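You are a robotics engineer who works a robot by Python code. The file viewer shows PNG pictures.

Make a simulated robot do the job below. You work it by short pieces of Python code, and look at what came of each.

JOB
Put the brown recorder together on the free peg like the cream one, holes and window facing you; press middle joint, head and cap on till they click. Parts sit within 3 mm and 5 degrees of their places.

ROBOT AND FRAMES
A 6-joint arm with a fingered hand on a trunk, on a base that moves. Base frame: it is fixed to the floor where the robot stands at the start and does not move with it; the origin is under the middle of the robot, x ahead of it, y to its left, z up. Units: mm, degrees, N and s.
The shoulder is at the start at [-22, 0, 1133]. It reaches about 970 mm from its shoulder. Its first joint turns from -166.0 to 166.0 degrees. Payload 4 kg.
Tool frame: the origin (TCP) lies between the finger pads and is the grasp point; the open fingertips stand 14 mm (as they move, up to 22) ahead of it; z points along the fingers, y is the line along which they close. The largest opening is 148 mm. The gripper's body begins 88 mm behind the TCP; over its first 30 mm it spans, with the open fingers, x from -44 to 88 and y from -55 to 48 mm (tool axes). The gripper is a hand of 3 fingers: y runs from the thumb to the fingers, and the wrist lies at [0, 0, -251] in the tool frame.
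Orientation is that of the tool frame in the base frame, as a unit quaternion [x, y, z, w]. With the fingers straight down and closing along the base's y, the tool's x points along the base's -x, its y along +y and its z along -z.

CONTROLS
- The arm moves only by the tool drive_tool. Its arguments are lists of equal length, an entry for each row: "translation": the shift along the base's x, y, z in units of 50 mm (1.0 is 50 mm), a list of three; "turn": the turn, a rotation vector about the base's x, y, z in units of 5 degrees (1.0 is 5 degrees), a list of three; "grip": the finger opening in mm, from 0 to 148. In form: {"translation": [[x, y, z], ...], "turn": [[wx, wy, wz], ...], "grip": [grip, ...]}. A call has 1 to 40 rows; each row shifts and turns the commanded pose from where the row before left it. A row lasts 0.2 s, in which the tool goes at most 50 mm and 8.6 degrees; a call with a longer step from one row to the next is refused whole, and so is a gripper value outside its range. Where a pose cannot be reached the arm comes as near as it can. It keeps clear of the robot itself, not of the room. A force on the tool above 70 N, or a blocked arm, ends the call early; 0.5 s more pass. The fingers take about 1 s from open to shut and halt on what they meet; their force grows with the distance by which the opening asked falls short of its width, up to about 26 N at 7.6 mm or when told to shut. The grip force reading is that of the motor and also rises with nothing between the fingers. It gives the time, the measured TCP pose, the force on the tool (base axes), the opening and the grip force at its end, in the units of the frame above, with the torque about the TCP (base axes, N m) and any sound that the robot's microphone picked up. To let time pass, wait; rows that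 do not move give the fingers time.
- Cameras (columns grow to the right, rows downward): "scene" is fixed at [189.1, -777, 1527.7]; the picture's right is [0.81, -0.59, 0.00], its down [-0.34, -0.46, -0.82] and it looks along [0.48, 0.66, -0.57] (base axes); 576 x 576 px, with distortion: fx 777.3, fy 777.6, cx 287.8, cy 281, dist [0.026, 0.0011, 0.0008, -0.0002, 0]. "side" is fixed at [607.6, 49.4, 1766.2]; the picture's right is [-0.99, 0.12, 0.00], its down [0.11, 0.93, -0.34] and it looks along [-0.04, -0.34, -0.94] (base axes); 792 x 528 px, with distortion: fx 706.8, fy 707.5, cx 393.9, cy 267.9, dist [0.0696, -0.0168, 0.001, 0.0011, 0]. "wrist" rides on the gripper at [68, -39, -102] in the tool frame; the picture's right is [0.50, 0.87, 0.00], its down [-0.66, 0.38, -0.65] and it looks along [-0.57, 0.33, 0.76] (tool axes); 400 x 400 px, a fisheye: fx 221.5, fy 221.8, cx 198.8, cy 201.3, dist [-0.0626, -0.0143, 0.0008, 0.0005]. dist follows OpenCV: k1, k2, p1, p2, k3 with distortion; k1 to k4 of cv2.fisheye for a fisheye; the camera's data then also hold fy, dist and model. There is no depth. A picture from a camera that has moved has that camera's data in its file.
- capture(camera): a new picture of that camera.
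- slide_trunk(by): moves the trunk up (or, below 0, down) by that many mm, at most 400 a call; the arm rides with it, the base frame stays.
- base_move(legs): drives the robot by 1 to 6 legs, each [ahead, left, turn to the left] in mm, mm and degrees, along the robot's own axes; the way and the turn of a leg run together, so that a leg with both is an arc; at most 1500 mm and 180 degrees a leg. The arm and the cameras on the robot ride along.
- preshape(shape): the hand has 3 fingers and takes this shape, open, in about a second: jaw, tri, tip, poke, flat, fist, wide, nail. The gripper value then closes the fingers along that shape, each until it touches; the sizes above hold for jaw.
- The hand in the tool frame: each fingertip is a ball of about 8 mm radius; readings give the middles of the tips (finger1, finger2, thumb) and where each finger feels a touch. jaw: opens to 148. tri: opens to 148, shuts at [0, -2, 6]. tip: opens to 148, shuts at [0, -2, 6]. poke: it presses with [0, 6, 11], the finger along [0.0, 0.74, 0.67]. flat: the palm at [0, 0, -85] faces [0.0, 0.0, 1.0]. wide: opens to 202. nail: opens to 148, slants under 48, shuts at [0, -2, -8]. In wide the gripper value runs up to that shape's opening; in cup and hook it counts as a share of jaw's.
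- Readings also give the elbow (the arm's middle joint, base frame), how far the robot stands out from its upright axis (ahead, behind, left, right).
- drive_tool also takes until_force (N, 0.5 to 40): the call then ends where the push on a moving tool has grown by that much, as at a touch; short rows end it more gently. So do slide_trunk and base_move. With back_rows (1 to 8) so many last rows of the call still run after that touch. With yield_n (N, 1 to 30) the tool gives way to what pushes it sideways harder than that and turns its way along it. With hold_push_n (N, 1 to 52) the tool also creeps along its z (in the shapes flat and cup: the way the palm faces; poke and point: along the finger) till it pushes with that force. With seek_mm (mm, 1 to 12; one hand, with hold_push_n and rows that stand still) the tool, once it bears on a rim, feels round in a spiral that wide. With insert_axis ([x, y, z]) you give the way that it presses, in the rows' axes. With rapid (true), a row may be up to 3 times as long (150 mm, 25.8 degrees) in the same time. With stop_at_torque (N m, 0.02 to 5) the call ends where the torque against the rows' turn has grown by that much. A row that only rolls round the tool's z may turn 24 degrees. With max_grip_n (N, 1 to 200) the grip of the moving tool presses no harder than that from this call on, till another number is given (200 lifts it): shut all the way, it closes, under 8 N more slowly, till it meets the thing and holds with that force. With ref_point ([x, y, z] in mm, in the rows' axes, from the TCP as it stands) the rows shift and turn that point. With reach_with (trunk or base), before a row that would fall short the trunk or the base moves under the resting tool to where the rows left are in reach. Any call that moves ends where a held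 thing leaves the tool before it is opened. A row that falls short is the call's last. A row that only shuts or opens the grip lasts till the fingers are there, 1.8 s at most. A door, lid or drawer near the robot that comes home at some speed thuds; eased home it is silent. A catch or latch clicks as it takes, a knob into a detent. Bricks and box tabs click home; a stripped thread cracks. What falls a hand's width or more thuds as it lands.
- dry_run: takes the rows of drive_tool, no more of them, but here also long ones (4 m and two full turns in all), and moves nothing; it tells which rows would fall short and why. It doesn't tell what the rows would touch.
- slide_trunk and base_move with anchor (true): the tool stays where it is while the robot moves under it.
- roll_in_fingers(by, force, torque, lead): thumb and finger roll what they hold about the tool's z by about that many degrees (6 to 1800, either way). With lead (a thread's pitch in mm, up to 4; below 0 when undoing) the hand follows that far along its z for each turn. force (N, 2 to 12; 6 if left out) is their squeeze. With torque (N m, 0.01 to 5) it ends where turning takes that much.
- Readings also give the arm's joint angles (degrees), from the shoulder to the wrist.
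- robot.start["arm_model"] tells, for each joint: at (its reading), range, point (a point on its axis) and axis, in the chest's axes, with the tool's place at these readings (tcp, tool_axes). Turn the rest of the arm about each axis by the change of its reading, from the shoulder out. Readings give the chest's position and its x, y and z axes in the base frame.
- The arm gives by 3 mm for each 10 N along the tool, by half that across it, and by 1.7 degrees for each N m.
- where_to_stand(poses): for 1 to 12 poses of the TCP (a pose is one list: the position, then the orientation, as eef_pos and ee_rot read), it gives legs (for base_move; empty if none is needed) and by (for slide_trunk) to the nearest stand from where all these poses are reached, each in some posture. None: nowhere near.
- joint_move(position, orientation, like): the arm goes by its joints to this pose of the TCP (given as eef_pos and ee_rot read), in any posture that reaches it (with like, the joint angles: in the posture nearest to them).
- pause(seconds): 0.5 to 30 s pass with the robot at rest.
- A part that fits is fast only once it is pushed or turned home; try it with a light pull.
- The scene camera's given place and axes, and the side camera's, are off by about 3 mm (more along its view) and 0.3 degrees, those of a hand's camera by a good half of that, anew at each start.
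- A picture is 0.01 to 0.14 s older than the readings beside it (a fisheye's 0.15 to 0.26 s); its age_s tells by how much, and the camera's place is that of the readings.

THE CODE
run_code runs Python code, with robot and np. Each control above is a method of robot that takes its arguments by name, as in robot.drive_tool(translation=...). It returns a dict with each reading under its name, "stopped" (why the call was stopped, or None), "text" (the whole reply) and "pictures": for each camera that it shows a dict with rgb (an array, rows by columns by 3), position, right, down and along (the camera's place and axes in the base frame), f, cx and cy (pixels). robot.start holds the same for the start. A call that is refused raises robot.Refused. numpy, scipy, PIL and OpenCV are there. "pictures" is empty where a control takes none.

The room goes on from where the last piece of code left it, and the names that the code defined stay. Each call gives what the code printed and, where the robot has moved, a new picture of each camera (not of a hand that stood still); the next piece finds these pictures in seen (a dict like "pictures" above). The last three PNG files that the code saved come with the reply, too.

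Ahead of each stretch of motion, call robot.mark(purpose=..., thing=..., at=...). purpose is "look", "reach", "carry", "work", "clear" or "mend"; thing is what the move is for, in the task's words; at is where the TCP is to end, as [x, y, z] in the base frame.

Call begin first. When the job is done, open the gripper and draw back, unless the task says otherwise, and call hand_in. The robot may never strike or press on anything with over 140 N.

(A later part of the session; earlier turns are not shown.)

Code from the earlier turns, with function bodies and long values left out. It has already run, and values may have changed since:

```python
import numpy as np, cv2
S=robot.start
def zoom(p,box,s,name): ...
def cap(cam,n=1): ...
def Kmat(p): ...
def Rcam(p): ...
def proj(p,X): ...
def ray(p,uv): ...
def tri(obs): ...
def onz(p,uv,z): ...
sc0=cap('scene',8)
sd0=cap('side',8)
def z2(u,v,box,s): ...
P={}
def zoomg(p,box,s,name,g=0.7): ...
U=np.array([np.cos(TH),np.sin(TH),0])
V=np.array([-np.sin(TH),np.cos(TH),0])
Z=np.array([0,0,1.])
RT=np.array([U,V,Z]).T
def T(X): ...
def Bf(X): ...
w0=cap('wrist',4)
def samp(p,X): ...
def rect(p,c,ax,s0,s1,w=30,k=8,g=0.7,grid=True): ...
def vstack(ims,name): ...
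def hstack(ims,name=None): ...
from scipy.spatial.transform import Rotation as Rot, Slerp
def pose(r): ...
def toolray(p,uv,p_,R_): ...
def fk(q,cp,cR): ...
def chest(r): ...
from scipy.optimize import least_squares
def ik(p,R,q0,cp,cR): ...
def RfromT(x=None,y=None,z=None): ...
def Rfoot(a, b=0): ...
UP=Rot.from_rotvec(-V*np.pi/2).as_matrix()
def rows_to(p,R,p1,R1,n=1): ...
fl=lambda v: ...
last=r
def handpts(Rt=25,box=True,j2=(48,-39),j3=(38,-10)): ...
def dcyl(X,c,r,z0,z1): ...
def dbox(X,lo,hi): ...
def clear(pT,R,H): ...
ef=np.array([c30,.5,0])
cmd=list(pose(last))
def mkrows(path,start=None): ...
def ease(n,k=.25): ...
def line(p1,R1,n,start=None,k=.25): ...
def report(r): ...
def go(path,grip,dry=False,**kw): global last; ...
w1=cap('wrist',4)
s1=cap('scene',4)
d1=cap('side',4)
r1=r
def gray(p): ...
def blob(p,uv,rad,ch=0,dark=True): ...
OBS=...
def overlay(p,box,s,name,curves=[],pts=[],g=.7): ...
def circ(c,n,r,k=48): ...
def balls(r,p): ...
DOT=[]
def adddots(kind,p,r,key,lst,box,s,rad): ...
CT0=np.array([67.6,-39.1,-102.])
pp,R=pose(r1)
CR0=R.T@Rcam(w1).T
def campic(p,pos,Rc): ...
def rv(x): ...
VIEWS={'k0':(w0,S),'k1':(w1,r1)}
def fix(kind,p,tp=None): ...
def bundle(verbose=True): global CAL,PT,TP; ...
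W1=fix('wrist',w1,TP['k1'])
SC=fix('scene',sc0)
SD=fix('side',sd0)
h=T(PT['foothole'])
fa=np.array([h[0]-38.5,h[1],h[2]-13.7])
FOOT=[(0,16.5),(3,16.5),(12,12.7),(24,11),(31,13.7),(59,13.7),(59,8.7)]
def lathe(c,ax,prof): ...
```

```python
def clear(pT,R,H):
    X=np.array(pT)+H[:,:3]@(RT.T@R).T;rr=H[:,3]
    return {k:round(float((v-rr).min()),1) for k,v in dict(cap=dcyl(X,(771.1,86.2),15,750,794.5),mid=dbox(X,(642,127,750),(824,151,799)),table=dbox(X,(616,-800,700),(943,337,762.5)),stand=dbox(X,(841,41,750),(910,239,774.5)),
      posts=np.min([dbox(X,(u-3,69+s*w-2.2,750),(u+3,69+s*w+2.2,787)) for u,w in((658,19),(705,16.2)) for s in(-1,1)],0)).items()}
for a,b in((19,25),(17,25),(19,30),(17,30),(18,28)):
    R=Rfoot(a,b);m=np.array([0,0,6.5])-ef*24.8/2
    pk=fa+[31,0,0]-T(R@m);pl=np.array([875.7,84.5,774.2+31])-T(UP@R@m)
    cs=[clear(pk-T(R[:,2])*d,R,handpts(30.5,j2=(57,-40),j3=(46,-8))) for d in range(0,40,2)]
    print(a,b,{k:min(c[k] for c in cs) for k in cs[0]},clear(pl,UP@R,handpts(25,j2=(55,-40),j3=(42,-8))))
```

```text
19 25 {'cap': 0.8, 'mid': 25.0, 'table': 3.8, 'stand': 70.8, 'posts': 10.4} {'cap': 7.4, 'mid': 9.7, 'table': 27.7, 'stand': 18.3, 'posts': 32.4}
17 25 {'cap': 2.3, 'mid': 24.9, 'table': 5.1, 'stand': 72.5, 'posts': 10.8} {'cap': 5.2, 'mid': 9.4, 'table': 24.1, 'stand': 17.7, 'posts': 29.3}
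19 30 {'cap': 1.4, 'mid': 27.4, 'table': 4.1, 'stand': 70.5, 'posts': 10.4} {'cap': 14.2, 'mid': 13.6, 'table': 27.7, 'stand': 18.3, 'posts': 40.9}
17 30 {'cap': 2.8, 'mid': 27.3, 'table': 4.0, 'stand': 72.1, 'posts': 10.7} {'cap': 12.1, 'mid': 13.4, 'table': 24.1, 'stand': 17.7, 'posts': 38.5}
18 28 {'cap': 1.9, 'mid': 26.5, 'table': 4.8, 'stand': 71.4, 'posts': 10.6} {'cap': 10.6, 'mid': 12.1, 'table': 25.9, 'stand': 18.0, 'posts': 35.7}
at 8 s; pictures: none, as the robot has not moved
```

```python
A_F,B_F=17.5,28
Rfp=Rfoot(A_F,B_F);midf=np.array([0,0,6.5])-ef*24.8/2
pk=fa+[31,0,0]-T(Rfp@midf);off=np.array([.2,-.6,.9])
print(pk)
robot.mark(purpose='reach',thing='foot joint of the brown recorder',at=fl(Bf(pk)))
r=go(line(Bf(pk-off),Rfp,7),46)
w2=cap('wrist',4);r2=r;VIEWS['k2']=(w2,r2)
pp,R=pose(r);print(R.T@(w2['position']-pp))
W2=fix('wrist',w2,(pp,R))
overlay(W2,(110,110,300,270),6,'a.png',lathe(Bf(fa),U,FOOT)+balls(r,W2));zoomg(w2,(0,0,400,400),3,'b.png')
```

```text
[699.61  67.77 788.76]
t 9.5 stop: None | T pos [699.95  68.85 788.9 ] err [0.54 0.48 1.04] rot err [0.1  0.15 0.06] F [ 0.4 -0.7  1.9] M [ 0.01 -0.05 -0.03] w 45.8 0.2
{'fingertips': [[25.8, 15.4, 6.9], [-26.1, 15.1, 6.5], [0.1, -30.7, 6.0]], 'touch': [[22.5, 19.4, 15.1], [-23.8, 19.1, 15.4], None], 'joint angles': [8.5, 50.0, 0.0, 100.3, 32.3, 51.0, 20.1], "joints allow a turn about the tool's z of": [150.0, -190.0]}
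[  65.68  -38.38 -104.79]
at 10 s; pictures: scene, wrist, side, a.png, b.png
```

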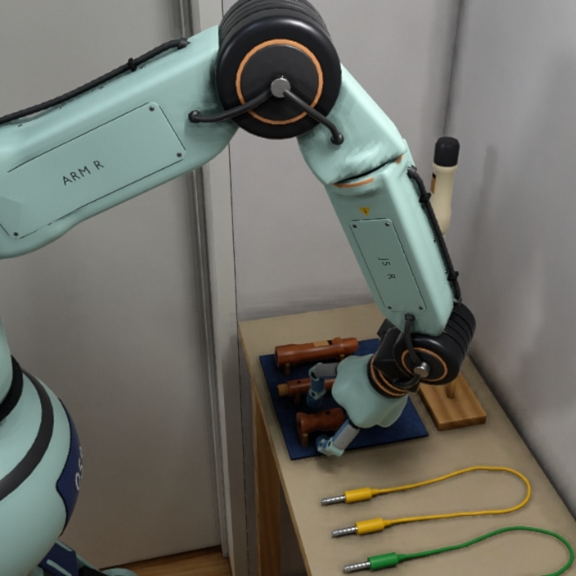

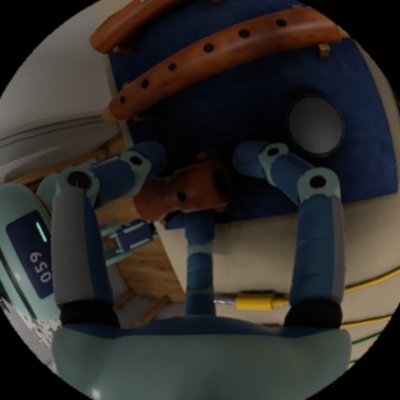

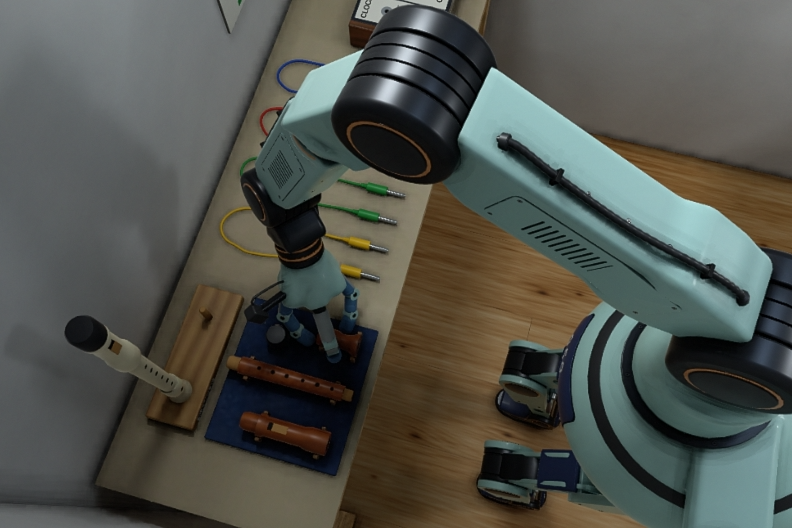

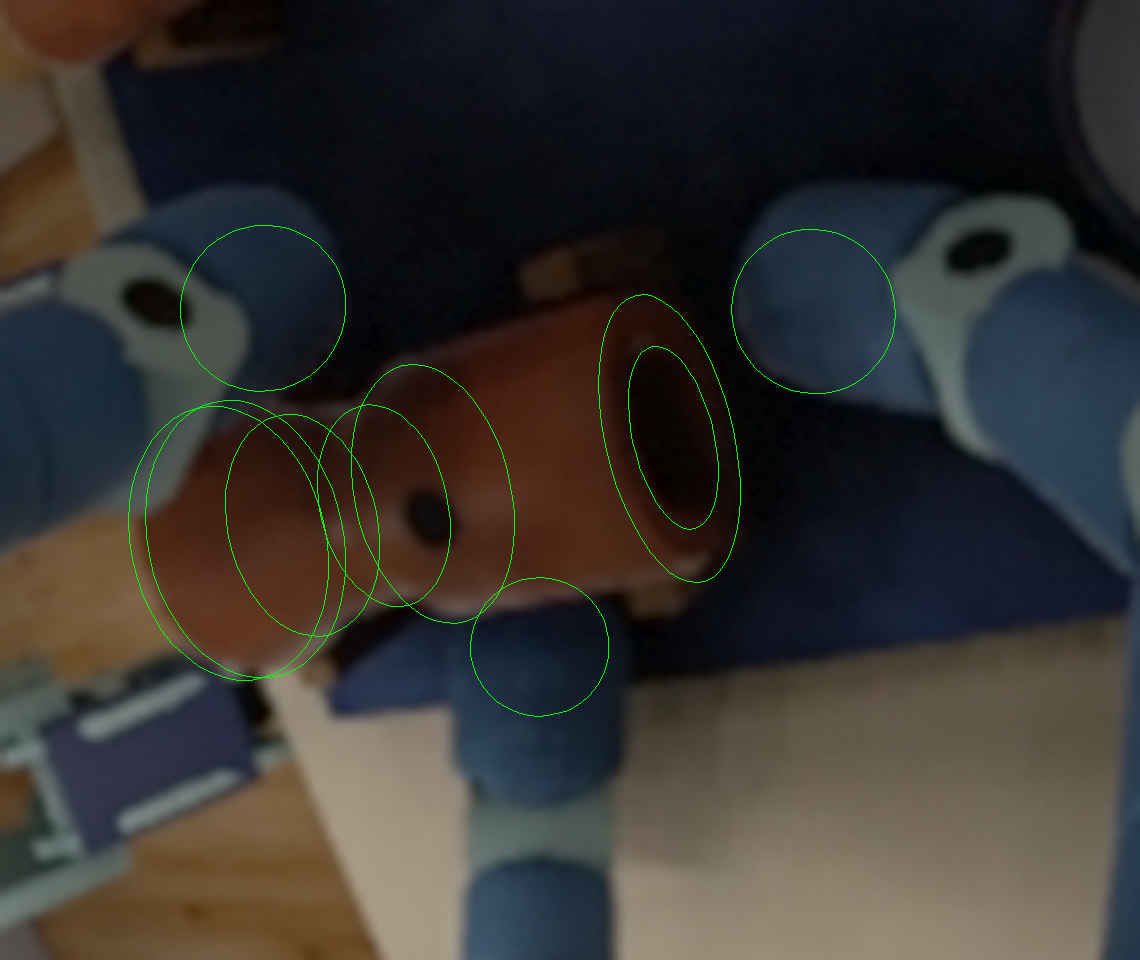

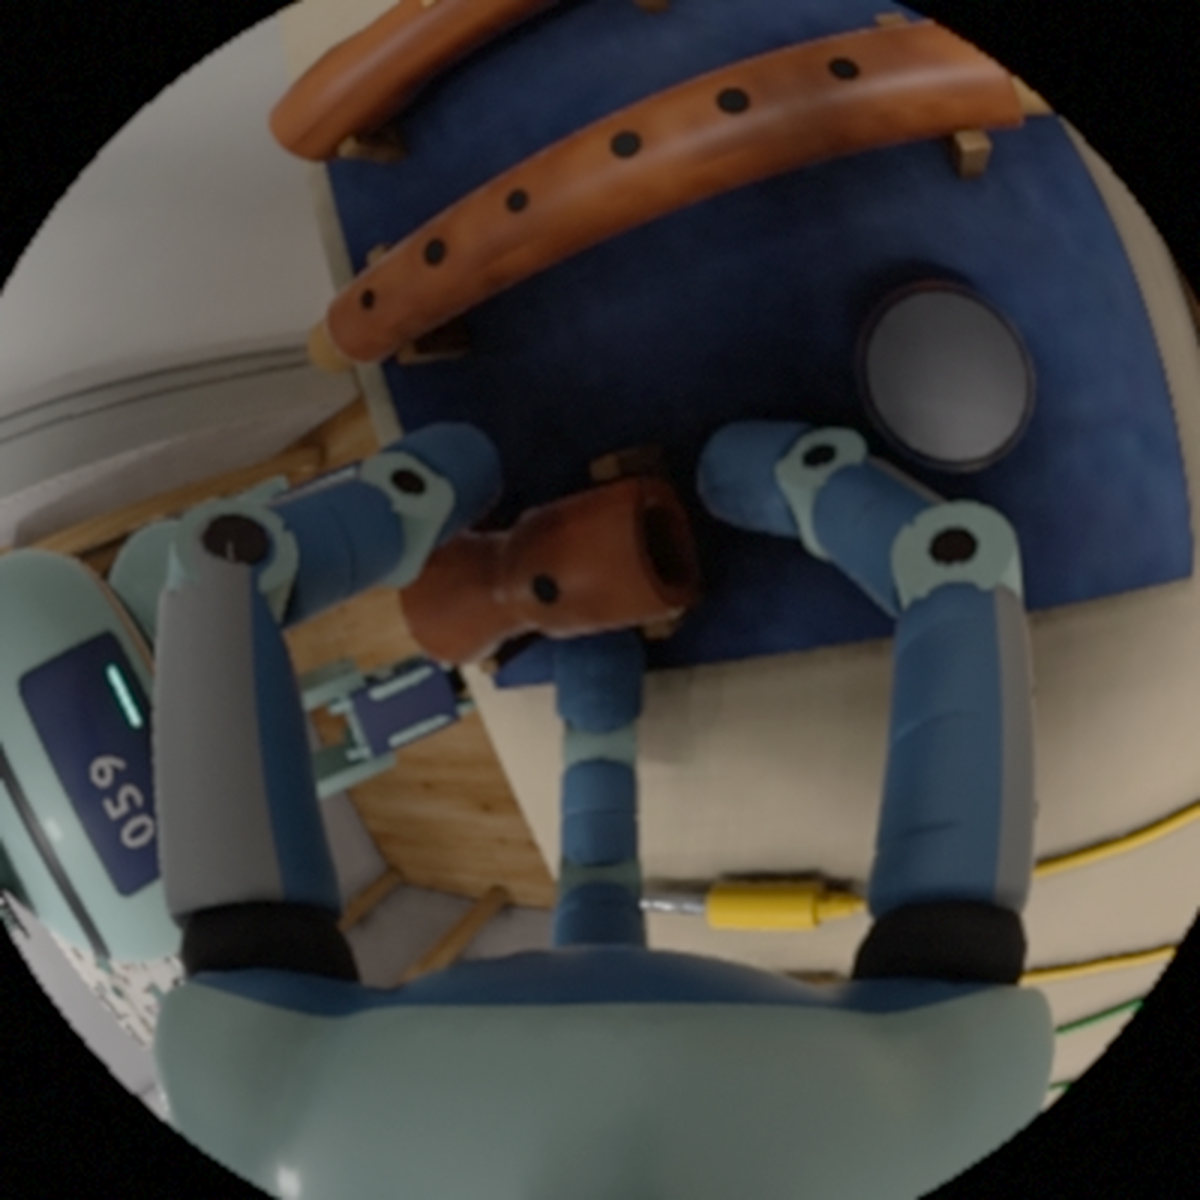

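```python
pp,R=pose(r2)
for t,c in zip(r2['touch'][:2],r2['fingertips']):print(T(pp+R@np.array(t)),T(pp+R@np.array(c)))
for k,uv,rad in[('h1',(843,68),7),('h2',(733,100),7.5),('h3',(625,144),7),('h4',(517,200),6),('h5',(434,251),6),('h6',(368,298),5),('foothole',(545,589),7.5)]:
    c=blob(w2,z2(*uv,(0,0),3),rad);OBS.append(('wrist',w2,k,c,.35));print(k,c-z2(*uv,(0,0),3),proj(W2,PT[k])[0]-c)
for k,uv in{'matB':(496,687),'matC':(1191,574),'captop':(948,375)}.items():
    OBS.append(('wrist',w2,k,z2(*uv,(0,0),3),.7));print(k,proj(W2,PT[k])[0]-z2(*uv,(0,0),3))
s2=cap('scene',4);d2=cap('side',4)
import inspect
SRC=None
zoomg(s2,(280,340,400,470),8,'a.png');zoomg(d2,(250,270,380,380),8,'b.png')
bundle()
```

```text
[723.18  74.89 765.78] [726.48  75.84 774.85]
[684.73  49.09 765.52] [683.62  46.57 775.16]
h1 [0.17 0.26] [-0.7   0.99]
h2 [-0.08  0.26] [-0.99  1.1 ]
h3 [0.16 0.12] [-0.76  0.97]
h4 [-0.09  0.23] [-0.77  1.11]
h5 [0.12 0.27] [-0.77  0.95]
h6 [-0.16  0.33] [-0.43  1.  ]
foothole [-0.02 -0.07] [-0.94  0.81]
matB [-0.2  0.6]
matC [-1.32  0.04]
captop [-1.01  1.72]
wrist k1 30 2 [ 0.19 -0.8 ]
wrist k1 30 3 [-0.08 -0.26]
wrist k1 270 2 [-0.81  0.25]
wrist k1 270 3 [-0.2   0.03]
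scene k1 270 2 [-0.11  0.64]
scene k1 270 3 [0.02 0.09]
scene k1 150 2 [ 0.15 -0.01]
scene k1 150 3 [ 0.1 -0. ]
side k1 30 2 [ 0.1  -0.17]
side k1 30 3 [ 0.01 -0.01]
side k1 150 2 [-0.28 -0.03]
side k1 150 3 [ 0.   -0.03]
wrist k0 30 2 [-0.53 -0.86]
wrist k0 30 3 [ 0.47 -0.13]
wrist k0 270 2 [-0.53  0.86]
wrist k0 270 3 [0.47 0.13]
cost 20.707597780745523 {'scene': array([ 1.6 ,  0.3 , -1.23,  0.23, -0.07,  0.04]), 'side': array([ 0.09,  0.37,  0.05,  0.04, -0.08, -0.01]), 'wrist': array([-0.24, -0.76, -0.07, -0.09, -0.09, -0.18])} {('k0', False): array([ 67.15, -45.76,  78.55, -14.74]), ('k1', False): array([ 56.74, -40.26,  46.15,  -8.37]), ('k1', True): array([ 58.84, -41.27,  40.31, -13.21])} [8.01 8.16]
k0 [ 0.46 -0.51  0.17]
k1 [-0.33 -0.46  0.05]
k2 [-0.49 -0.75  0.48]
captop [771.32  85.89 794.56] [0.55 0.95 1.7 ]
foothole [693.64  68.44 800.9 ] [0.49 0.95 1.42]
h1 [776.62 138.1  799.55] [0.54 1.03 1.53]
h2 [756.62 138.22 799.17] [0.51 1.04 1.5 ]
h3 [736.64 138.25 798.98] [0.49 1.05 1.48]
h4 [713.53 138.28 798.62] [0.49 1.06 1.46]
h5 [692.57 138.29 798.54] [0.5  1.07 1.45]
h6 [671.46 138.28 798.2 ] [0.52 1.09 1.45]
matA [635.98 243.06 764.36] [0.86 1.48 1.96]
matB [635.99  35.46 763.28] [0.73 1.04 1.61]
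matC [824.98  35.45 762.42] [0.66 0.96 1.74]
matD [824.47 242.94 764.58] [0.98 1.36 2.04]
pegtop [875.67  84.05 816.45] [0.91 1.08 1.84]
st1 [840.57  40.88 774.82] [0.87 1.06 1.91]
st2 [908.98  40.69 775.08] [0.99 1.08 2.  ]
win [735.54 208.17 801.14] [0.81 1.29 1.83]
at 10 s; pictures: a.png, b.png
```

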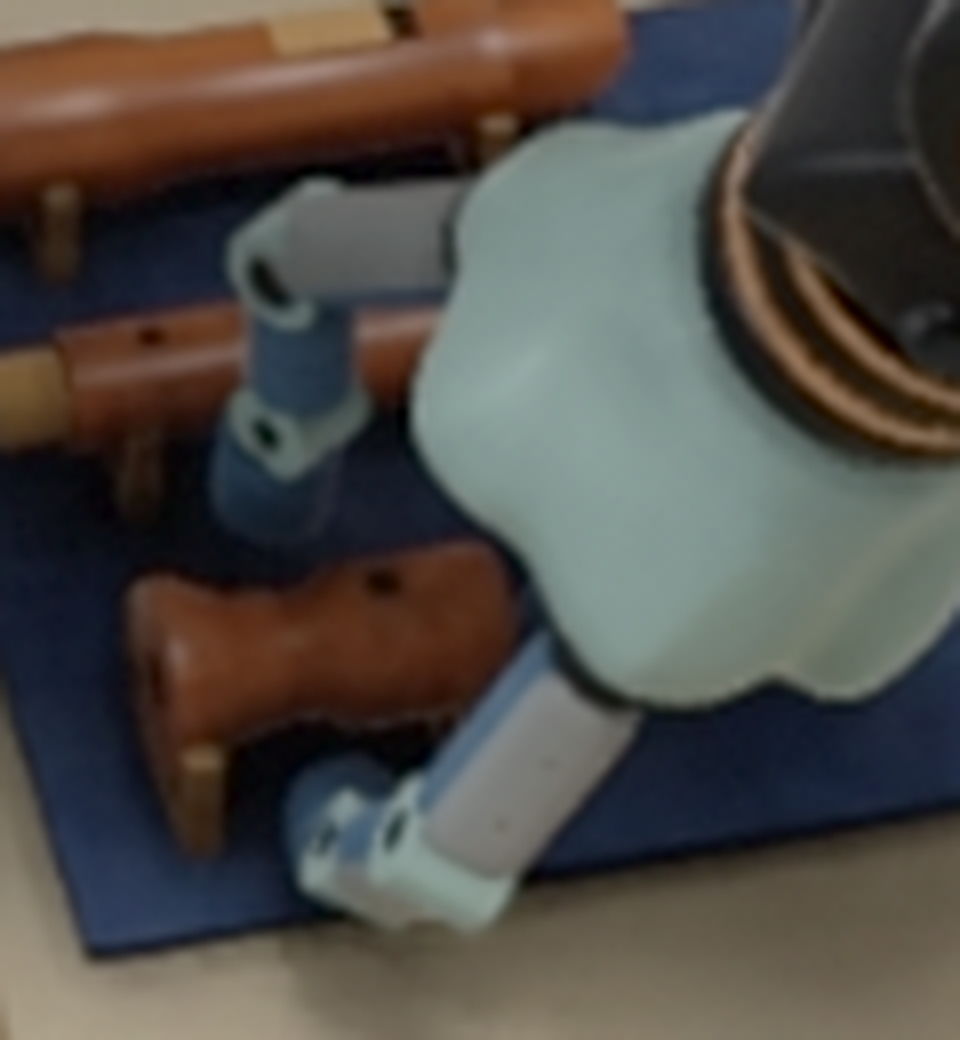

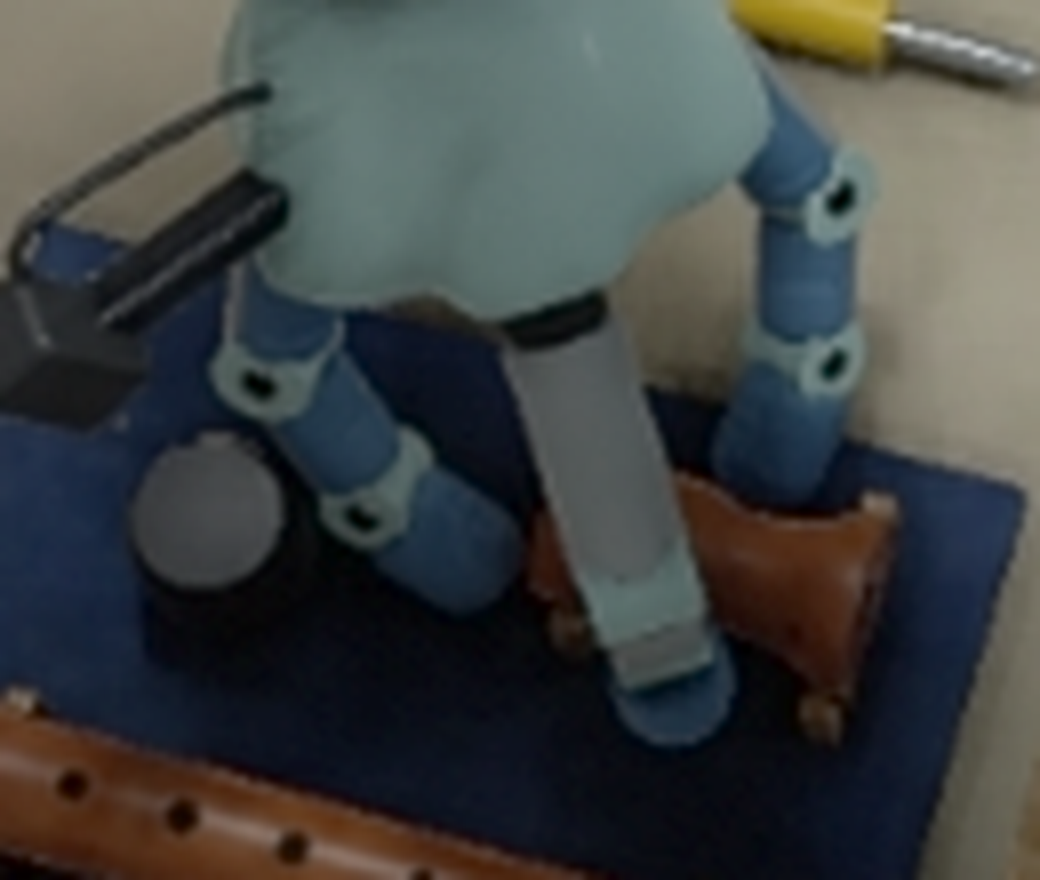

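```python
robot.mark(purpose='reach',thing='foot joint of the brown recorder',at=fl(Bf(pk)))
tgt=cmd[0]-Rfp[:,2]*1.0
r=go([(tgt,Rfp)]*2,0,max_grip_n=12)
w3=cap('wrist',4);r3=r
pp,R=pose(r);W3=fix('wrist',w3,(pp,R))
h=T(PT['foothole']);fa=np.array([h[0]-38.5,h[1],h[2]-13.7])
overlay(W3,(110,110,300,270),6,'a.png',lathe(Bf(fa),U,FOOT)+balls(r,W3))
for t,c in zip(r['touch'],r['fingertips']):print(T(pp+R@np.array(t))-fa if t else None,T(pp+R@np.array(c))-fa)
```

```text
t 11.1 stop: None | T pos [699.82  68.9  788.9 ] err [0.11 0.98 0.2 ] rot err [ 0.11  0.07 -0.1 ] F [-0.42  0.48  0.2 ] M [-0.   -0.07  0.  ] w 27.8 7.8
{'fingertips': [[14.9, 8.2, 3.8], [-17.9, 12.1, 5.0], [1.4, -21.1, 4.3]], 'touch': [[8.8, 6.7, 7.8], [-15.3, 6.8, 5.8], [-3.6, -15.7, 5.2]], 'joint angles': [8.5, 50.0, 0.0, 100.4, 32.4, 50.9, 20.1], "joints allow a turn about the tool's z of": [150.0, -190.0]}
[52.79  4.27 -8.44] [59.75  4.86 -5.86]
[ 33.51 -10.25  -6.93] [ 34.12 -15.75  -9.14]
[32.68 11.68  5.8 ] [34.52 17.83  9.51]
at 11 s; pictures: scene, wrist, side, a.png
```

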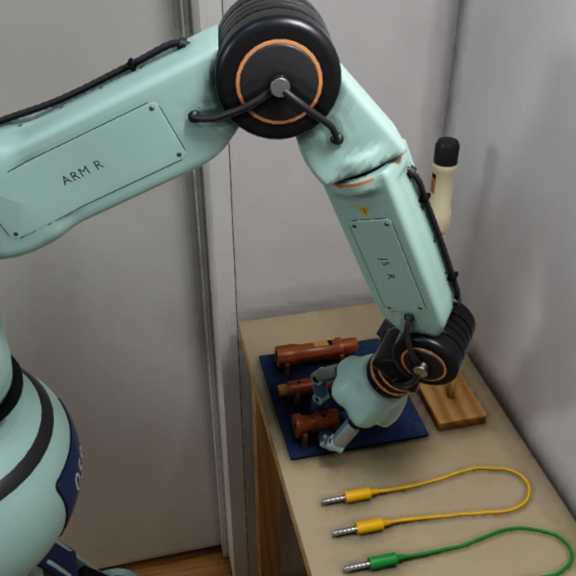

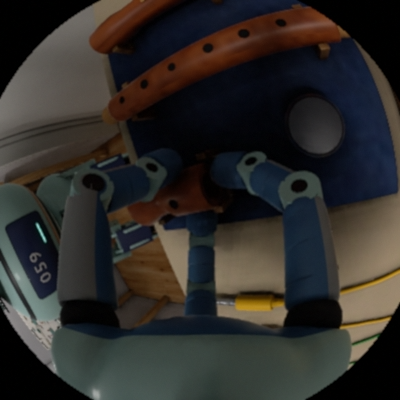

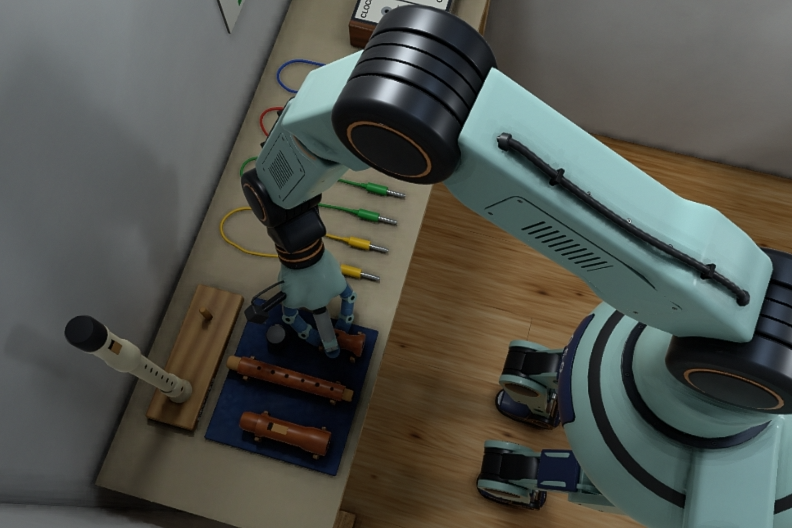

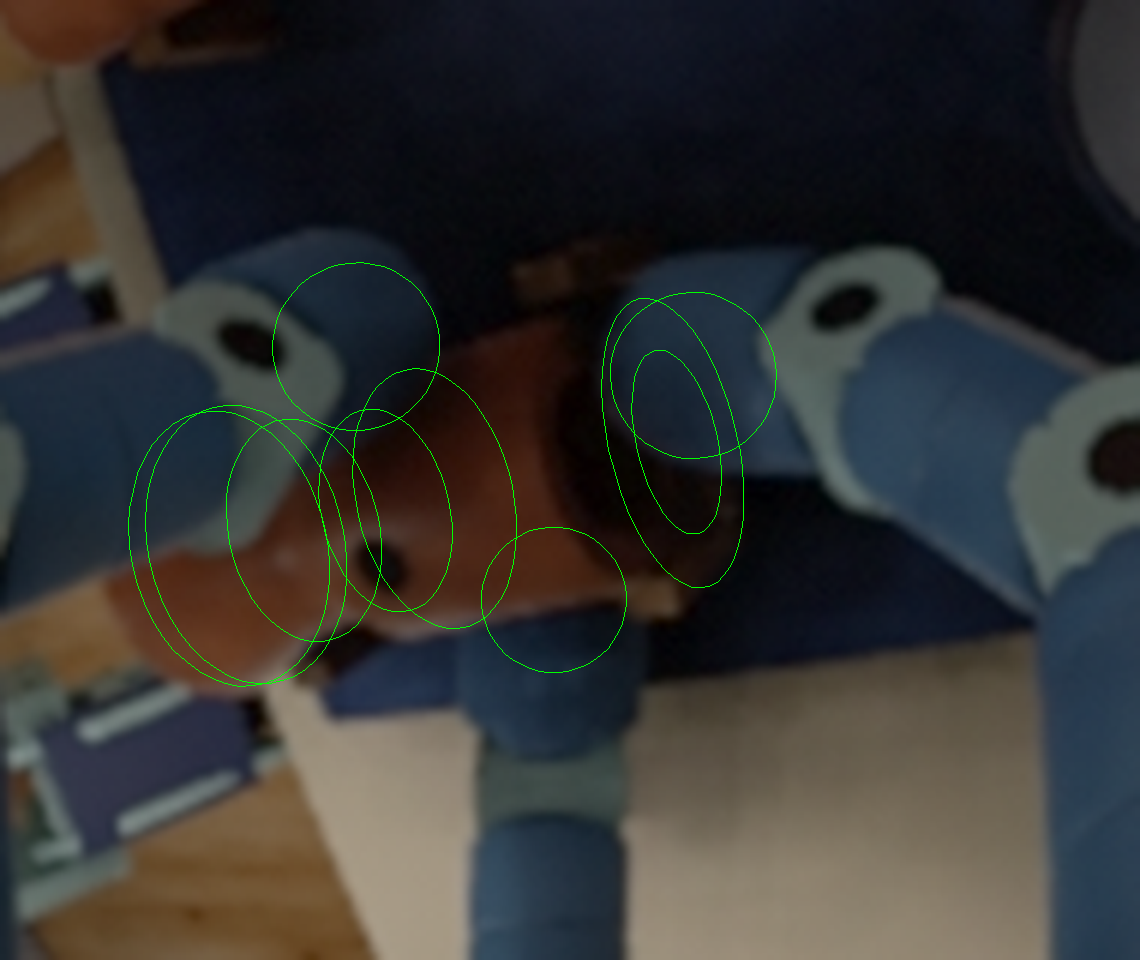

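```python
s3=cap('scene',6);d3=cap('side',6)
S3=fix('scene',s3);D3=fix('side',d3)
overlay(W3,(120,145,240,235),12,'a.png',g=.5)
hstack([overlay(S3,(280,395,350,455),11,None),overlay(D3,(310,310,380,370),11,None)],'b.png')
```

```text
at 11 s; pictures: a.png, b.png
```

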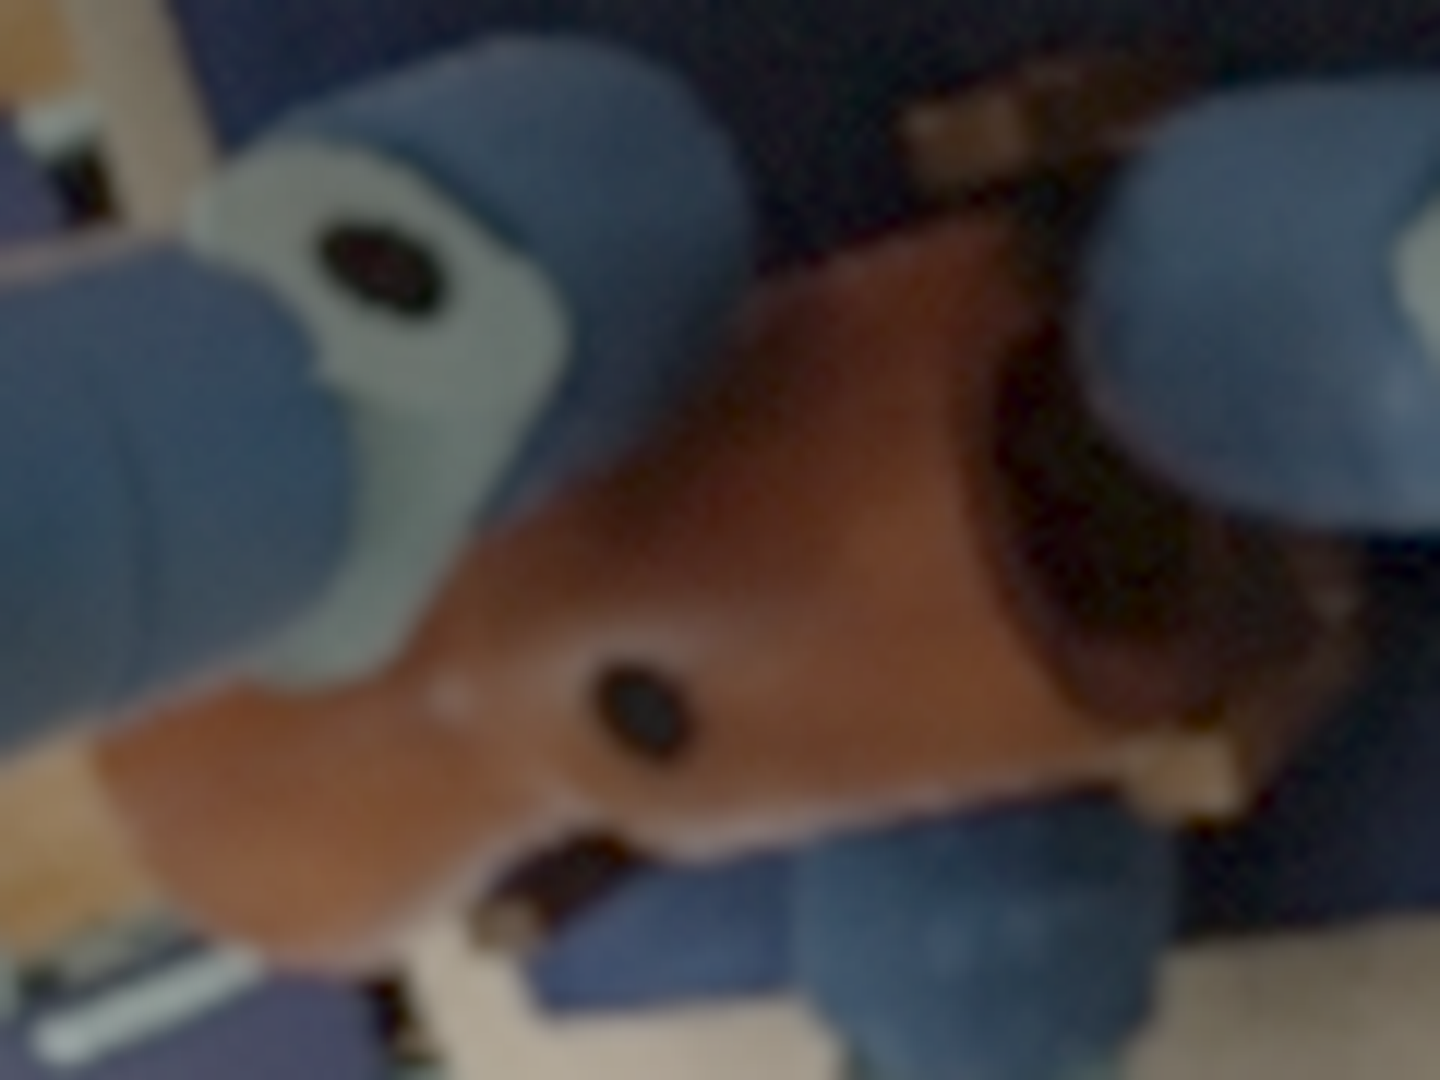

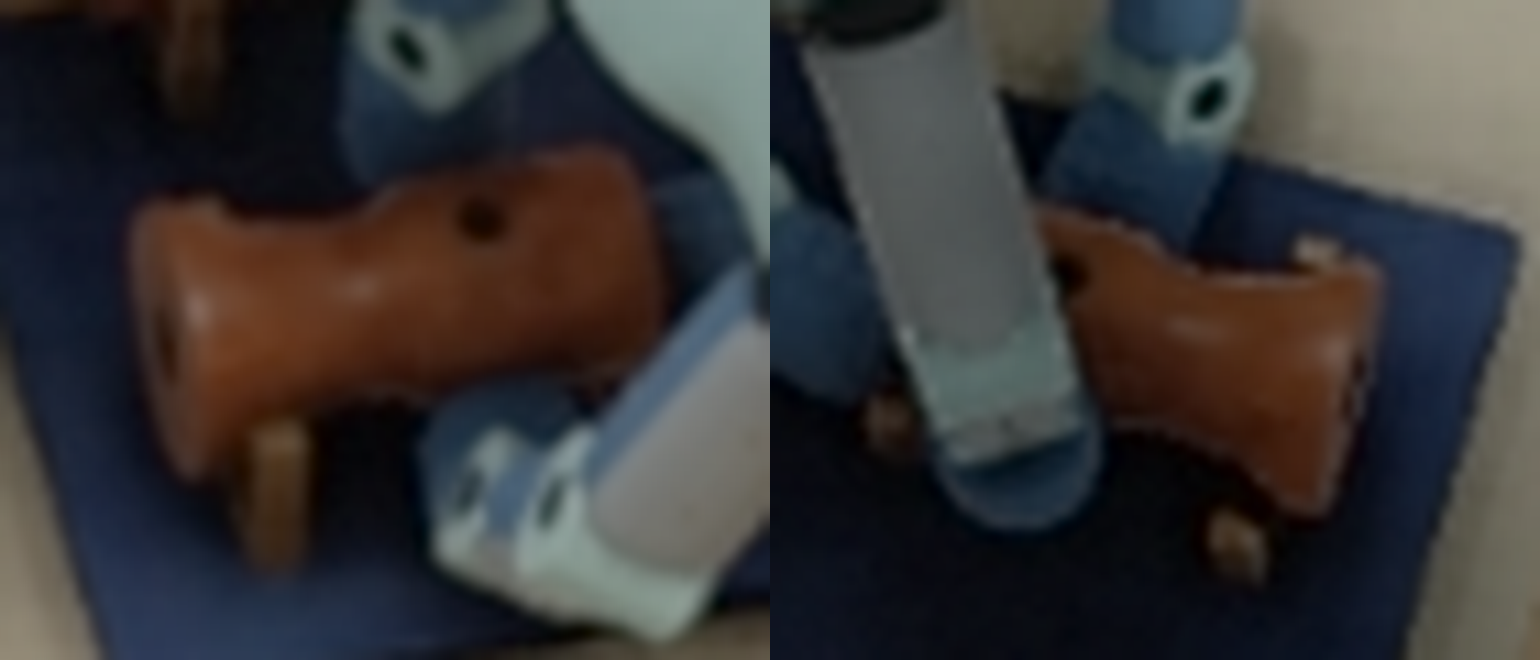

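```python
def sdf_poly(poly):
    poly=np.array(poly,float);A_=poly[:-1];B_=poly[1:]
    def f(s,r):
        Q=np.stack([s,r],-1)[...,None,:];d=B_-A_;t=np.clip(((Q-A_)*d).sum(-1)/(d*d).sum(-1),0,1)
        D=np.linalg.norm(Q-A_-t[...,None]*d,axis=-1).min(-1)
        inside=(s>poly[0,0])&(s<poly[-1,0])&(r<np.interp(s,poly[:,0]+1e-6*np.arange(len(poly)),poly[:,1]))
        return np.where(inside,-D,D)
    return f
FOOTP=[(0,0),(0,15.8),(1,16.5),(3,16.5),(7,14.3),(12,12.7),(18,11.5),(24,11),(27,11.8),(31,13.7),(57,13.7),(59,12.7),(59,0)]
def frame(c,Rm,x): return c+x[:3],rv(x[3:6])@Rm    # part frame: z = axis, x = hole side
def sil_res(o,d,c,Rm,sdf,L):
    o=(o-c)@Rm;d=d@Rm
    t0=-(o[:,:2]*d[:,:2]).sum(1)/(d[:,:2]**2).sum(1)
    t=t0[:,None]+np.linspace(-45,45,91)[None];X=o[:,None]+t[...,None]*d[:,None];D=sdf(X[...,2],np.hypot(X[...,0],X[...,1]))
    t=t[np.arange(len(t)),D.argmin(1)][:,None]+np.linspace(-1,1,41)[None];X=o[:,None]+t[...,None]*d[:,None]
    return sdf(X[...,2],np.hypot(X[...,0],X[...,1])).min(1)
def rim_res(o,d,c,Rm,s,r):
    a=np.linspace(0,2*np.pi,720,endpoint=False);C=c+np.c_[r*np.cos(a),r*np.sin(a),np.full(720,s)]@Rm.T
    n=np.cross(d[:,None],(np.c_[-np.sin(a),np.cos(a),0*a]@Rm.T)[None]);n/=np.linalg.norm(n,axis=-1,keepdims=True)
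    w=C[None]-o[:,None];dist=np.linalg.norm(np.cross(w,d[:,None]),axis=-1);i=dist.argmin(1);k=np.arange(len(i))
    return (w[k,i]*n[k,i]).sum(-1)
def fitpart(c,Rm,prof,sil=[],rims=[],pts=[],prior=(10,10,10,15,15,30),verbose=True):
    sdf=sdf_poly(prof)
    prep=lambda p,uvs:(np.tile(p['position'],(len(uvs),1)),np.array([ray(p,u) for u in uvs]))
    S_=[(prep(p,u),sg) for p,u,sg in sil];R_=[(prep(p,u),s,r,sg) for p,u,s,r,sg in rims]
    def f(x,show=False):
        cc,RR=frame(c,Rm,x);res=[x/np.array(prior)]
        for (o,d),sg in S_:res.append(sil_res(o,d,cc,RR,sdf,0)/sg)
        for (o,d),s,r,sg in R_:res.append(rim_res(o,d,cc,RR,s,r)/sg)
        for p,uv,X,sg in pts:
            Xw=cc+RR@np.array(X);res.append((proj(p,Xw)[0]-uv)*np.linalg.norm(Xw-p['position'])/p['f']/sg)
        if show:
            for q in res[1:]:print(np.round(q,1) if len(q)<25 else (len(q),round(q.mean(),2),round(q.std(),2)))
        return np.concatenate(res)
    s=least_squares(f,np.zeros(6),loss='soft_l1',diff_step=None,x_scale=1,jac=lambda x:np.array([(f(x+.02*e)-f(x-.02*e))/.04 for e in np.eye(6)]).T)
    if verbose:f(s.x,True);print('sd',np.sqrt(np.diag(np.linalg.inv(s.jac.T@s.jac))))
    return frame(c,Rm,s.x)
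def pk_(lst,box,s): return [z2(u,v,box,s) for u,v in lst]
def show(c,Rm):print('origin',T(c),'axis',T(Rm[:,2]),'hole dir',T(Rm[:,0]))
LIE=np.array([Z,-V,U]).T
bw=(120,145);bs=(280,395);bd=(310-70,310)
cF,RF=fitpart(Bf(fa)-6*U,LIE,FOOTP,
 sil=[(W3,pk_([(790,272),(870,235),(950,212),(700,862),(800,838),(950,808),(1080,778),(95,775),(140,880),(220,945),(320,975),(400,935),(480,865)],bw,12),.4),
      (S3,pk_([(130,260),(140,380),(165,450),(190,483),(270,218),(320,215),(420,175),(500,157),(590,142),(650,190),(665,280),(400,403)],bs,11),.5),
      (D3,pk_([(1100,222),(1200,270),(1270,275),(1360,260),(1380,310),(1350,450),(1315,517),(1250,475),(1170,425)],bd,11),.5)],
 rims=[(W3,pk_([(955,450),(985,590),(1050,690)],bw,12),58,13.3,.5),(W3,pk_([(992,420),(1020,540),(1100,635)],bw,12),59,8.7,.5)],
 pts=[(W3,z2(642,712,bw,12),(13.7,0,38.5),.3),(S3,z2(482,217,bs,11),(13.7,0,38.5),.3)])
show(cF,RF)
pp,R=pose(r3);inF=(R.T@(cF-pp),R.T@RF);print(inF)
for t,c in zip(r3['touch'],r3['fingertips']):print((np.array(t)-inF[0])@inF[1],(np.array(c)-inF[0])@inF[1])
hstack([overlay(S3,(280,395,350,455),9,None,lathe(cF,RF[:,2],FOOT)),overlay(W3,(120,145,240,235),6,None,lathe(cF,RF[:,2],FOOT))],'b.png')
```

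```text
[ 0.5  1.3  0.6  0.7  0.2  0.6  0.4 -0.7  0.2 -1.2 -1.5 -4.1 -3. ]
[-0.4  1.3  0.7  1.   0.3  0.3 -0.   0.5 -0.2  1.3 -0.1  0.7]
[ 1.1  0.1  0.4  0.9 -0.4 -0.4 -0.6 -0.5 -4.3]
[2.1 1.  1.1]
[-1.  -1.  -0.1]
[ 0.4 -0.4]
[-0.1  0.1]
sd [0.19 0.27 0.36 1.13 0.69 0.42]
origin [648.79  67.11 787.98] axis [ 1.    0.04 -0.  ] hole dir [ 0.01 -0.2   0.98]
(array([-43.21, -22.5 ,  15.32]), array([[-0.1 , -0.52,  0.85],
       [-0.39,  0.81,  0.45],
       [-0.92, -0.28, -0.28]]))
[-9.5  -1.14 59.35] [-7.02 -1.94 66.32]
[-5.33 11.96 39.45] [-6.39 17.81 39.83]
[  2.76 -12.08  39.55] [  5.18 -18.77  41.64]
at 11 s; pictures: b.png
```

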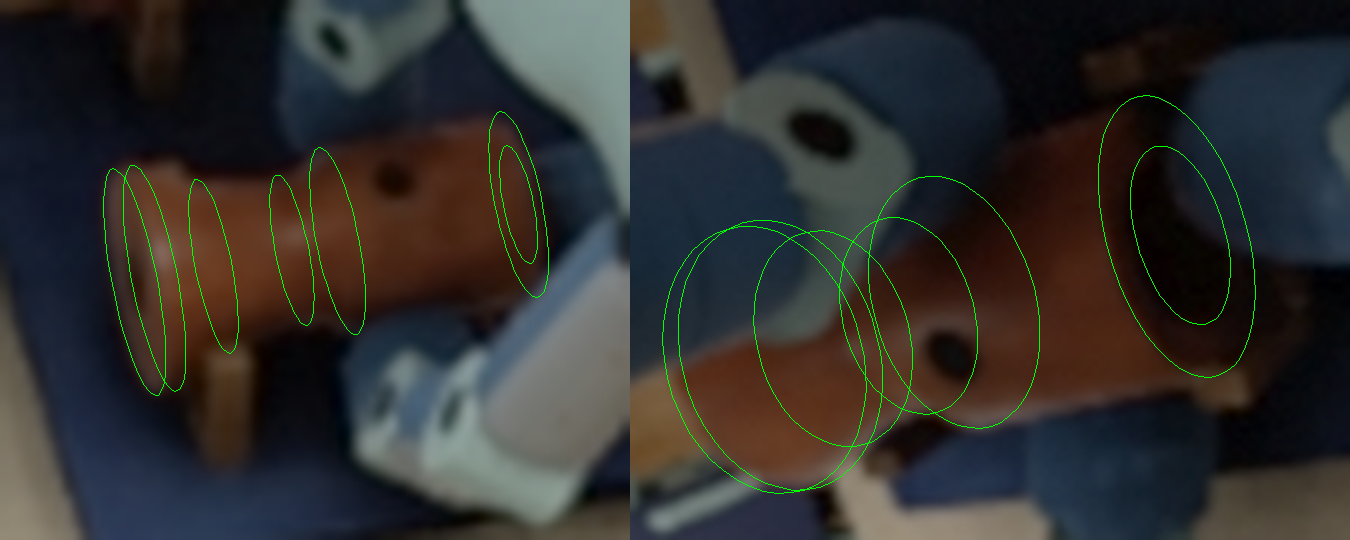

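```python
STAND=np.array([-U,-V,Z]).T
def toolfor(inh,c,Rm=STAND):
    R=Rm@inh[1].T;return np.array(c)-R@inh[0],R
peg=T(PT['pegtop']);ZS=775.5
pS,RS=toolfor(inF,Bf([peg[0],peg[1],ZS]));HP=handpts(20,j2=(53,-40),j3=(38,-9))
print(T(pS),T(RS[:,2]),clear(T(pS),RS,HP))
pH=pS+Z*(816.5+12-ZS)
def jpath(qs,n,k=.2,start=None):
    # smooth path through joint-space control points (Bezier), pinned to the commanded start
    ch=chest(last);st=start or cmd;qs=np.array(qs);m=len(qs)-1
    pa,Ra,_=fk(qs[0],*ch);dp=st[0]-pa;dR=Rot.from_matrix(st[1]@Ra.T).as_rotvec()
    from scipy.special import comb
    ss=np.linspace(0,1,301);Q=np.array([sum(comb(m,i)*s**i*(1-s)**(m-i)*qs[i] for i in range(m+1)) for s in ss])
    F=[fk(q,*ch)[:2] for q in Q]
    dl=[0]+[np.hypot(np.linalg.norm(b[0]-a[0])/30,np.degrees(Rot.from_matrix(b[1]@a[1].T).magnitude())/8) for a,b in zip(F[:-1],F[1:])];cl=np.cumsum(dl);cl/=cl[-1]
    out=[];qq=[]
    for e in ease(n,k):
        s=np.interp(e,cl,ss);q=sum(comb(m,i)*s**i*(1-s)**(m-i)*qs[i] for i in range(m+1));p,R,_=fk(q,*ch);out.append((p+dp*(1-e),Rot.from_rotvec(dR*(1-e)).as_matrix()@R));qq.append(q)
    return out,np.array(qq)
def IK(p,R,q):
    q,e=ik(p,R,q,*chest(last));assert e<.5,e;return q
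lift=[(cmd[0]+Z*d,cmd[1]) for d in(5,15,30)]
qa=IK(*lift[-1],last['joint angles']);qb=IK(lift[-1][0]+Z*70,cmd[1],qa);qd=IK(pH,RS,[0,55,0,115,-10,-75,60]);qc=IK(pH+Z*60-U*20,RS,qd)
print(qa,qd)
pth,qq=jpath([qa,qb,qc,qd],17,k=.15,start=lift[-1]);path=lift+pth
for (p,R),q in zip(pth,qq):print(T(p),T(p+R@inF[0]),q[4:],min(clear(T(p),R,HP).values()))
go(path,0,dry=True)
```

```text
[874.57  83.83 826.56] [ 0.92  0.28 -0.28] {'cap': -0.6, 'mid': 9.1, 'table': 31.0, 'stand': 26.0, 'posts': 29.1}
[  8.41  45.94   0.   101.82  31.31  53.01  21.85] [  2.66  51.16   0.   123.14 -19.78 -75.28  62.17]
[701.45  64.46 826.84] [650.44  62.66 825.33] [30.31 52.52 23.  ] 23.7
[706.89  50.6  823.86] [655.99  49.01 820.09] [27.57 47.57 25.51] 23.5
[716.29  31.82 813.77] [665.78  30.18 806.45] [24.09 39.96 28.46] 19.6
[728.25  13.98 804.24] [678.51  11.81 792.89] [20.65 31.92 31.28] 18.1
[742.94  -2.2  796.96] [694.49  -5.37 781.12] [17.14 23.41 34.1 ] 18.6
[760.23 -15.57 792.8 ] [713.77 -20.18 772.11] [13.52 14.43 36.97] 14.8
[779.57 -24.78 792.34] [735.94 -31.1  766.57] [ 9.8   5.02 39.9 ] 13.1
[799.84 -28.59 795.78] [759.92 -36.69 764.97] [ 6.03 -4.66 42.83] 14.7
[819.48 -26.46 802.85] [784.1  -36.06 767.3 ] [  2.3  -14.35  45.72] 20.4
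[837.01 -18.74 812.89] [806.77 -29.29 773.12] [ -1.32 -23.85  48.49] 29.6
[851.42  -6.47 825.08] [826.65 -17.22 781.74] [ -4.77 -33.01  51.12] 37.2
[862.24   9.09 838.67] [843.03  -1.03 792.44] [ -8.05 -41.81  53.61] 43.3
[869.4   26.8  853.01] [855.68  18.12 804.59] [-11.18 -50.29  55.96] 54.9
[873.1   45.74 867.44] [864.68  39.3  817.49] [-14.18 -58.56  58.21] 63.3
[873.75  65.31 880.76] [870.37  61.92 829.92] [-17.12 -66.85  60.37] 64.6
[873.15  79.63 886.2 ] [873.26  78.96 835.13] [-19.22 -73.1   61.86] 60.9
[874.57  83.83 879.56] [875.67  84.05 828.5 ] [-19.78 -75.28  62.17] 52.0
20 rows, max step 24.09754276755713 7.681666365890606 every row is in reach
fingertips at the last pose, as now bent (base frame): [[846.0, -262.0, 894.0], [838.0, -279.0, 869.0], [842.0, -242.0, 869.0]]
at 11 s; pictures: scene, wrist, side
```

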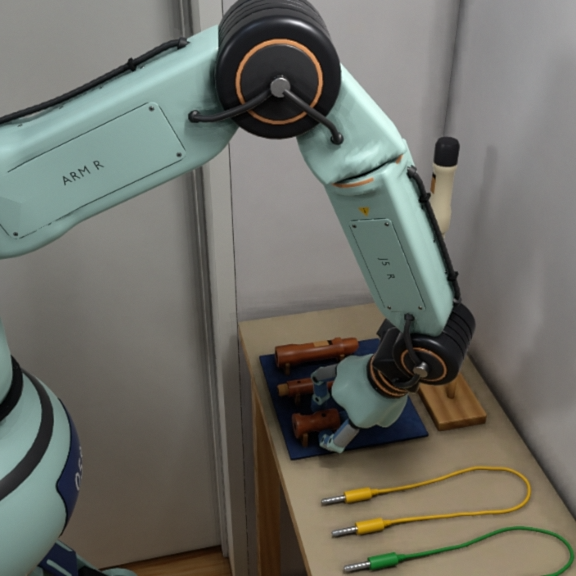

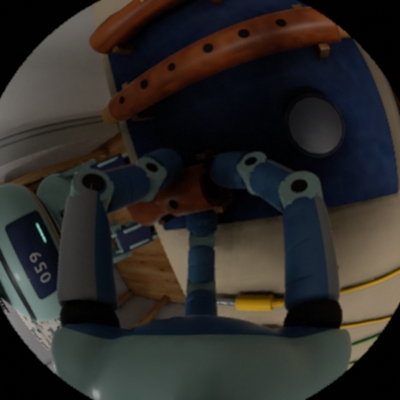

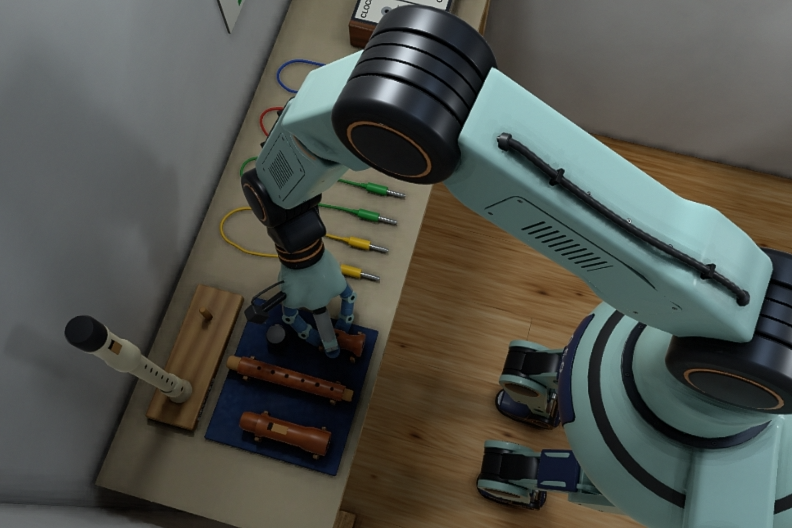

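```python
from scipy.special import comb
def bez(C,s):
    C=np.array(C,float);m=len(C)-1;return sum(comb(m,i)*s**i*(1-s)**(m-i)*C[i] for i in range(m+1))
def hpath(C,R1,qg,n,k=.2,wr=(0.05,.95),q0=None):
    # TCP follows Bezier C (first point = cmd); wrist joints blend between wr
    ch=chest(last);qa=IK(cmd[0],cmd[1],last['joint angles'] if q0 is None else q0);qb=IK(C[-1],R1,qg)
    def at(s,q):
        w=np.clip((s-wr[0])/(wr[1]-wr[0]),0,1);w=w*w*(3-2*w);qw=qa[4:]+(qb[4:]-qa[4:])*w;p=bez(C,s)
        x=least_squares(lambda x:fk(np.r_[x[0],x[1],0,x[2],qw],*ch)[0]-p,q[[0,1,3]]).x;q=np.r_[x[0],x[1],0,x[2],qw]
        return p,fk(q,*ch)[1],q
    ss=np.linspace(0,1,61);F=[];q=qa
    for s in ss:F.append(at(s,q));q=F[-1][2]
    dl=[0]+[np.hypot(np.linalg.norm(b[0]-a[0])/25,np.degrees(Rot.from_matrix(b[1]@a[1].T).magnitude())/8) for a,b in zip(F[:-1],F[1:])];cl=np.cumsum(dl);cl/=cl[-1]
    out=[];qq=[];q=qa
    for e in ease(n,k):
        p,R,q=at(np.interp(e,cl,ss),q);out.append((p,R));qq.append(q)
    out[-1]=(np.array(C[-1],float),R1)
    return out,np.array(qq)
path,qq=hpath([cmd[0],cmd[0]+Z*110,pH+Z*35-U*40,pH],RS,qd,20,wr=(.08,.95))
for (p,R),q in zip(path,qq):print(T(p),T(p+R@inF[0]),q[4:],min(clear(T(p),R,HP).values()))
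go(path,0,dry=True)
```

```text
[699.85  67.94 794.72] [648.83  66.06 793.44] [32.33 50.94 20.27] 5.3
[701.01  68.07 806.73] [650.01  66.17 804.75] [32.33 50.94 20.27] 7.1
[704.92  68.53 823.63] [654.02  66.35 820.1 ] [32.05 50.26 20.5 ] 18.9
[711.92  69.33 840.03] [661.45  65.93 833.08] [30.29 46.   21.91] 34.3
[719.43  70.18 851.68] [669.79  65.06 840.8 ] [27.84 40.06 23.88] 45.5
[727.28  71.06 860.83] [678.99  63.95 845.8 ] [25.01 33.2  26.16] 53.4
[735.54  71.98 868.42] [689.16  62.74 849.13] [21.89 25.64 28.67] 61.7
[744.3   72.93 874.89] [700.45  61.58 851.31] [18.5  17.43 31.4 ] 69.5
[753.66  73.94 880.47] [712.98  60.63 852.62] [14.83  8.55 34.34] 70.8
[763.7   75.   885.27] [726.82  60.13 853.22] [10.9  -0.96 37.5 ] 72.4
[774.44  76.11 889.27] [741.94  60.32 853.18] [  6.74 -11.05  40.85] 74.9
[785.83  77.26 892.44] [758.14  61.43 852.55] [  2.4  -21.55  44.34] 77.0
[797.72  78.42 894.68] [775.05  63.6  851.38] [ -1.98 -32.17  47.86] 78.9
[809.89  79.56 895.92] [792.28  66.77 849.72] [ -6.27 -42.55  51.31] 78.3
[822.24  80.66 896.1 ] [809.55  70.76 847.63] [-10.32 -52.37  54.57] 77.1
[834.87  81.71 895.09] [826.94  75.27 845.05] [-14.05 -61.41  57.57] 75.2
[848.29  82.69 892.47] [844.86  79.9  841.59] [-17.34 -69.37  60.21] 72.2
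[860.02  83.39 888.46] [859.61  83.   837.39] [-19.29 -74.09  61.78] 64.2
[869.79  83.77 883.2 ] [870.61  83.99 832.14] [-19.78 -75.28  62.17] 56.2
[874.57  83.83 879.56] [875.67  84.05 828.5 ] [-19.78 -75.28  62.17] 52.0
20 rows, max step 17.84800378586098 7.15978070651798 every row is in reach
fingertips at the last pose, as now bent (base frame): [[847.0, -262.0, 895.0], [839.0, -279.0, 869.0], [842.0, -242.0, 870.0]]
at 11 s; pictures: scene, wrist, side
```

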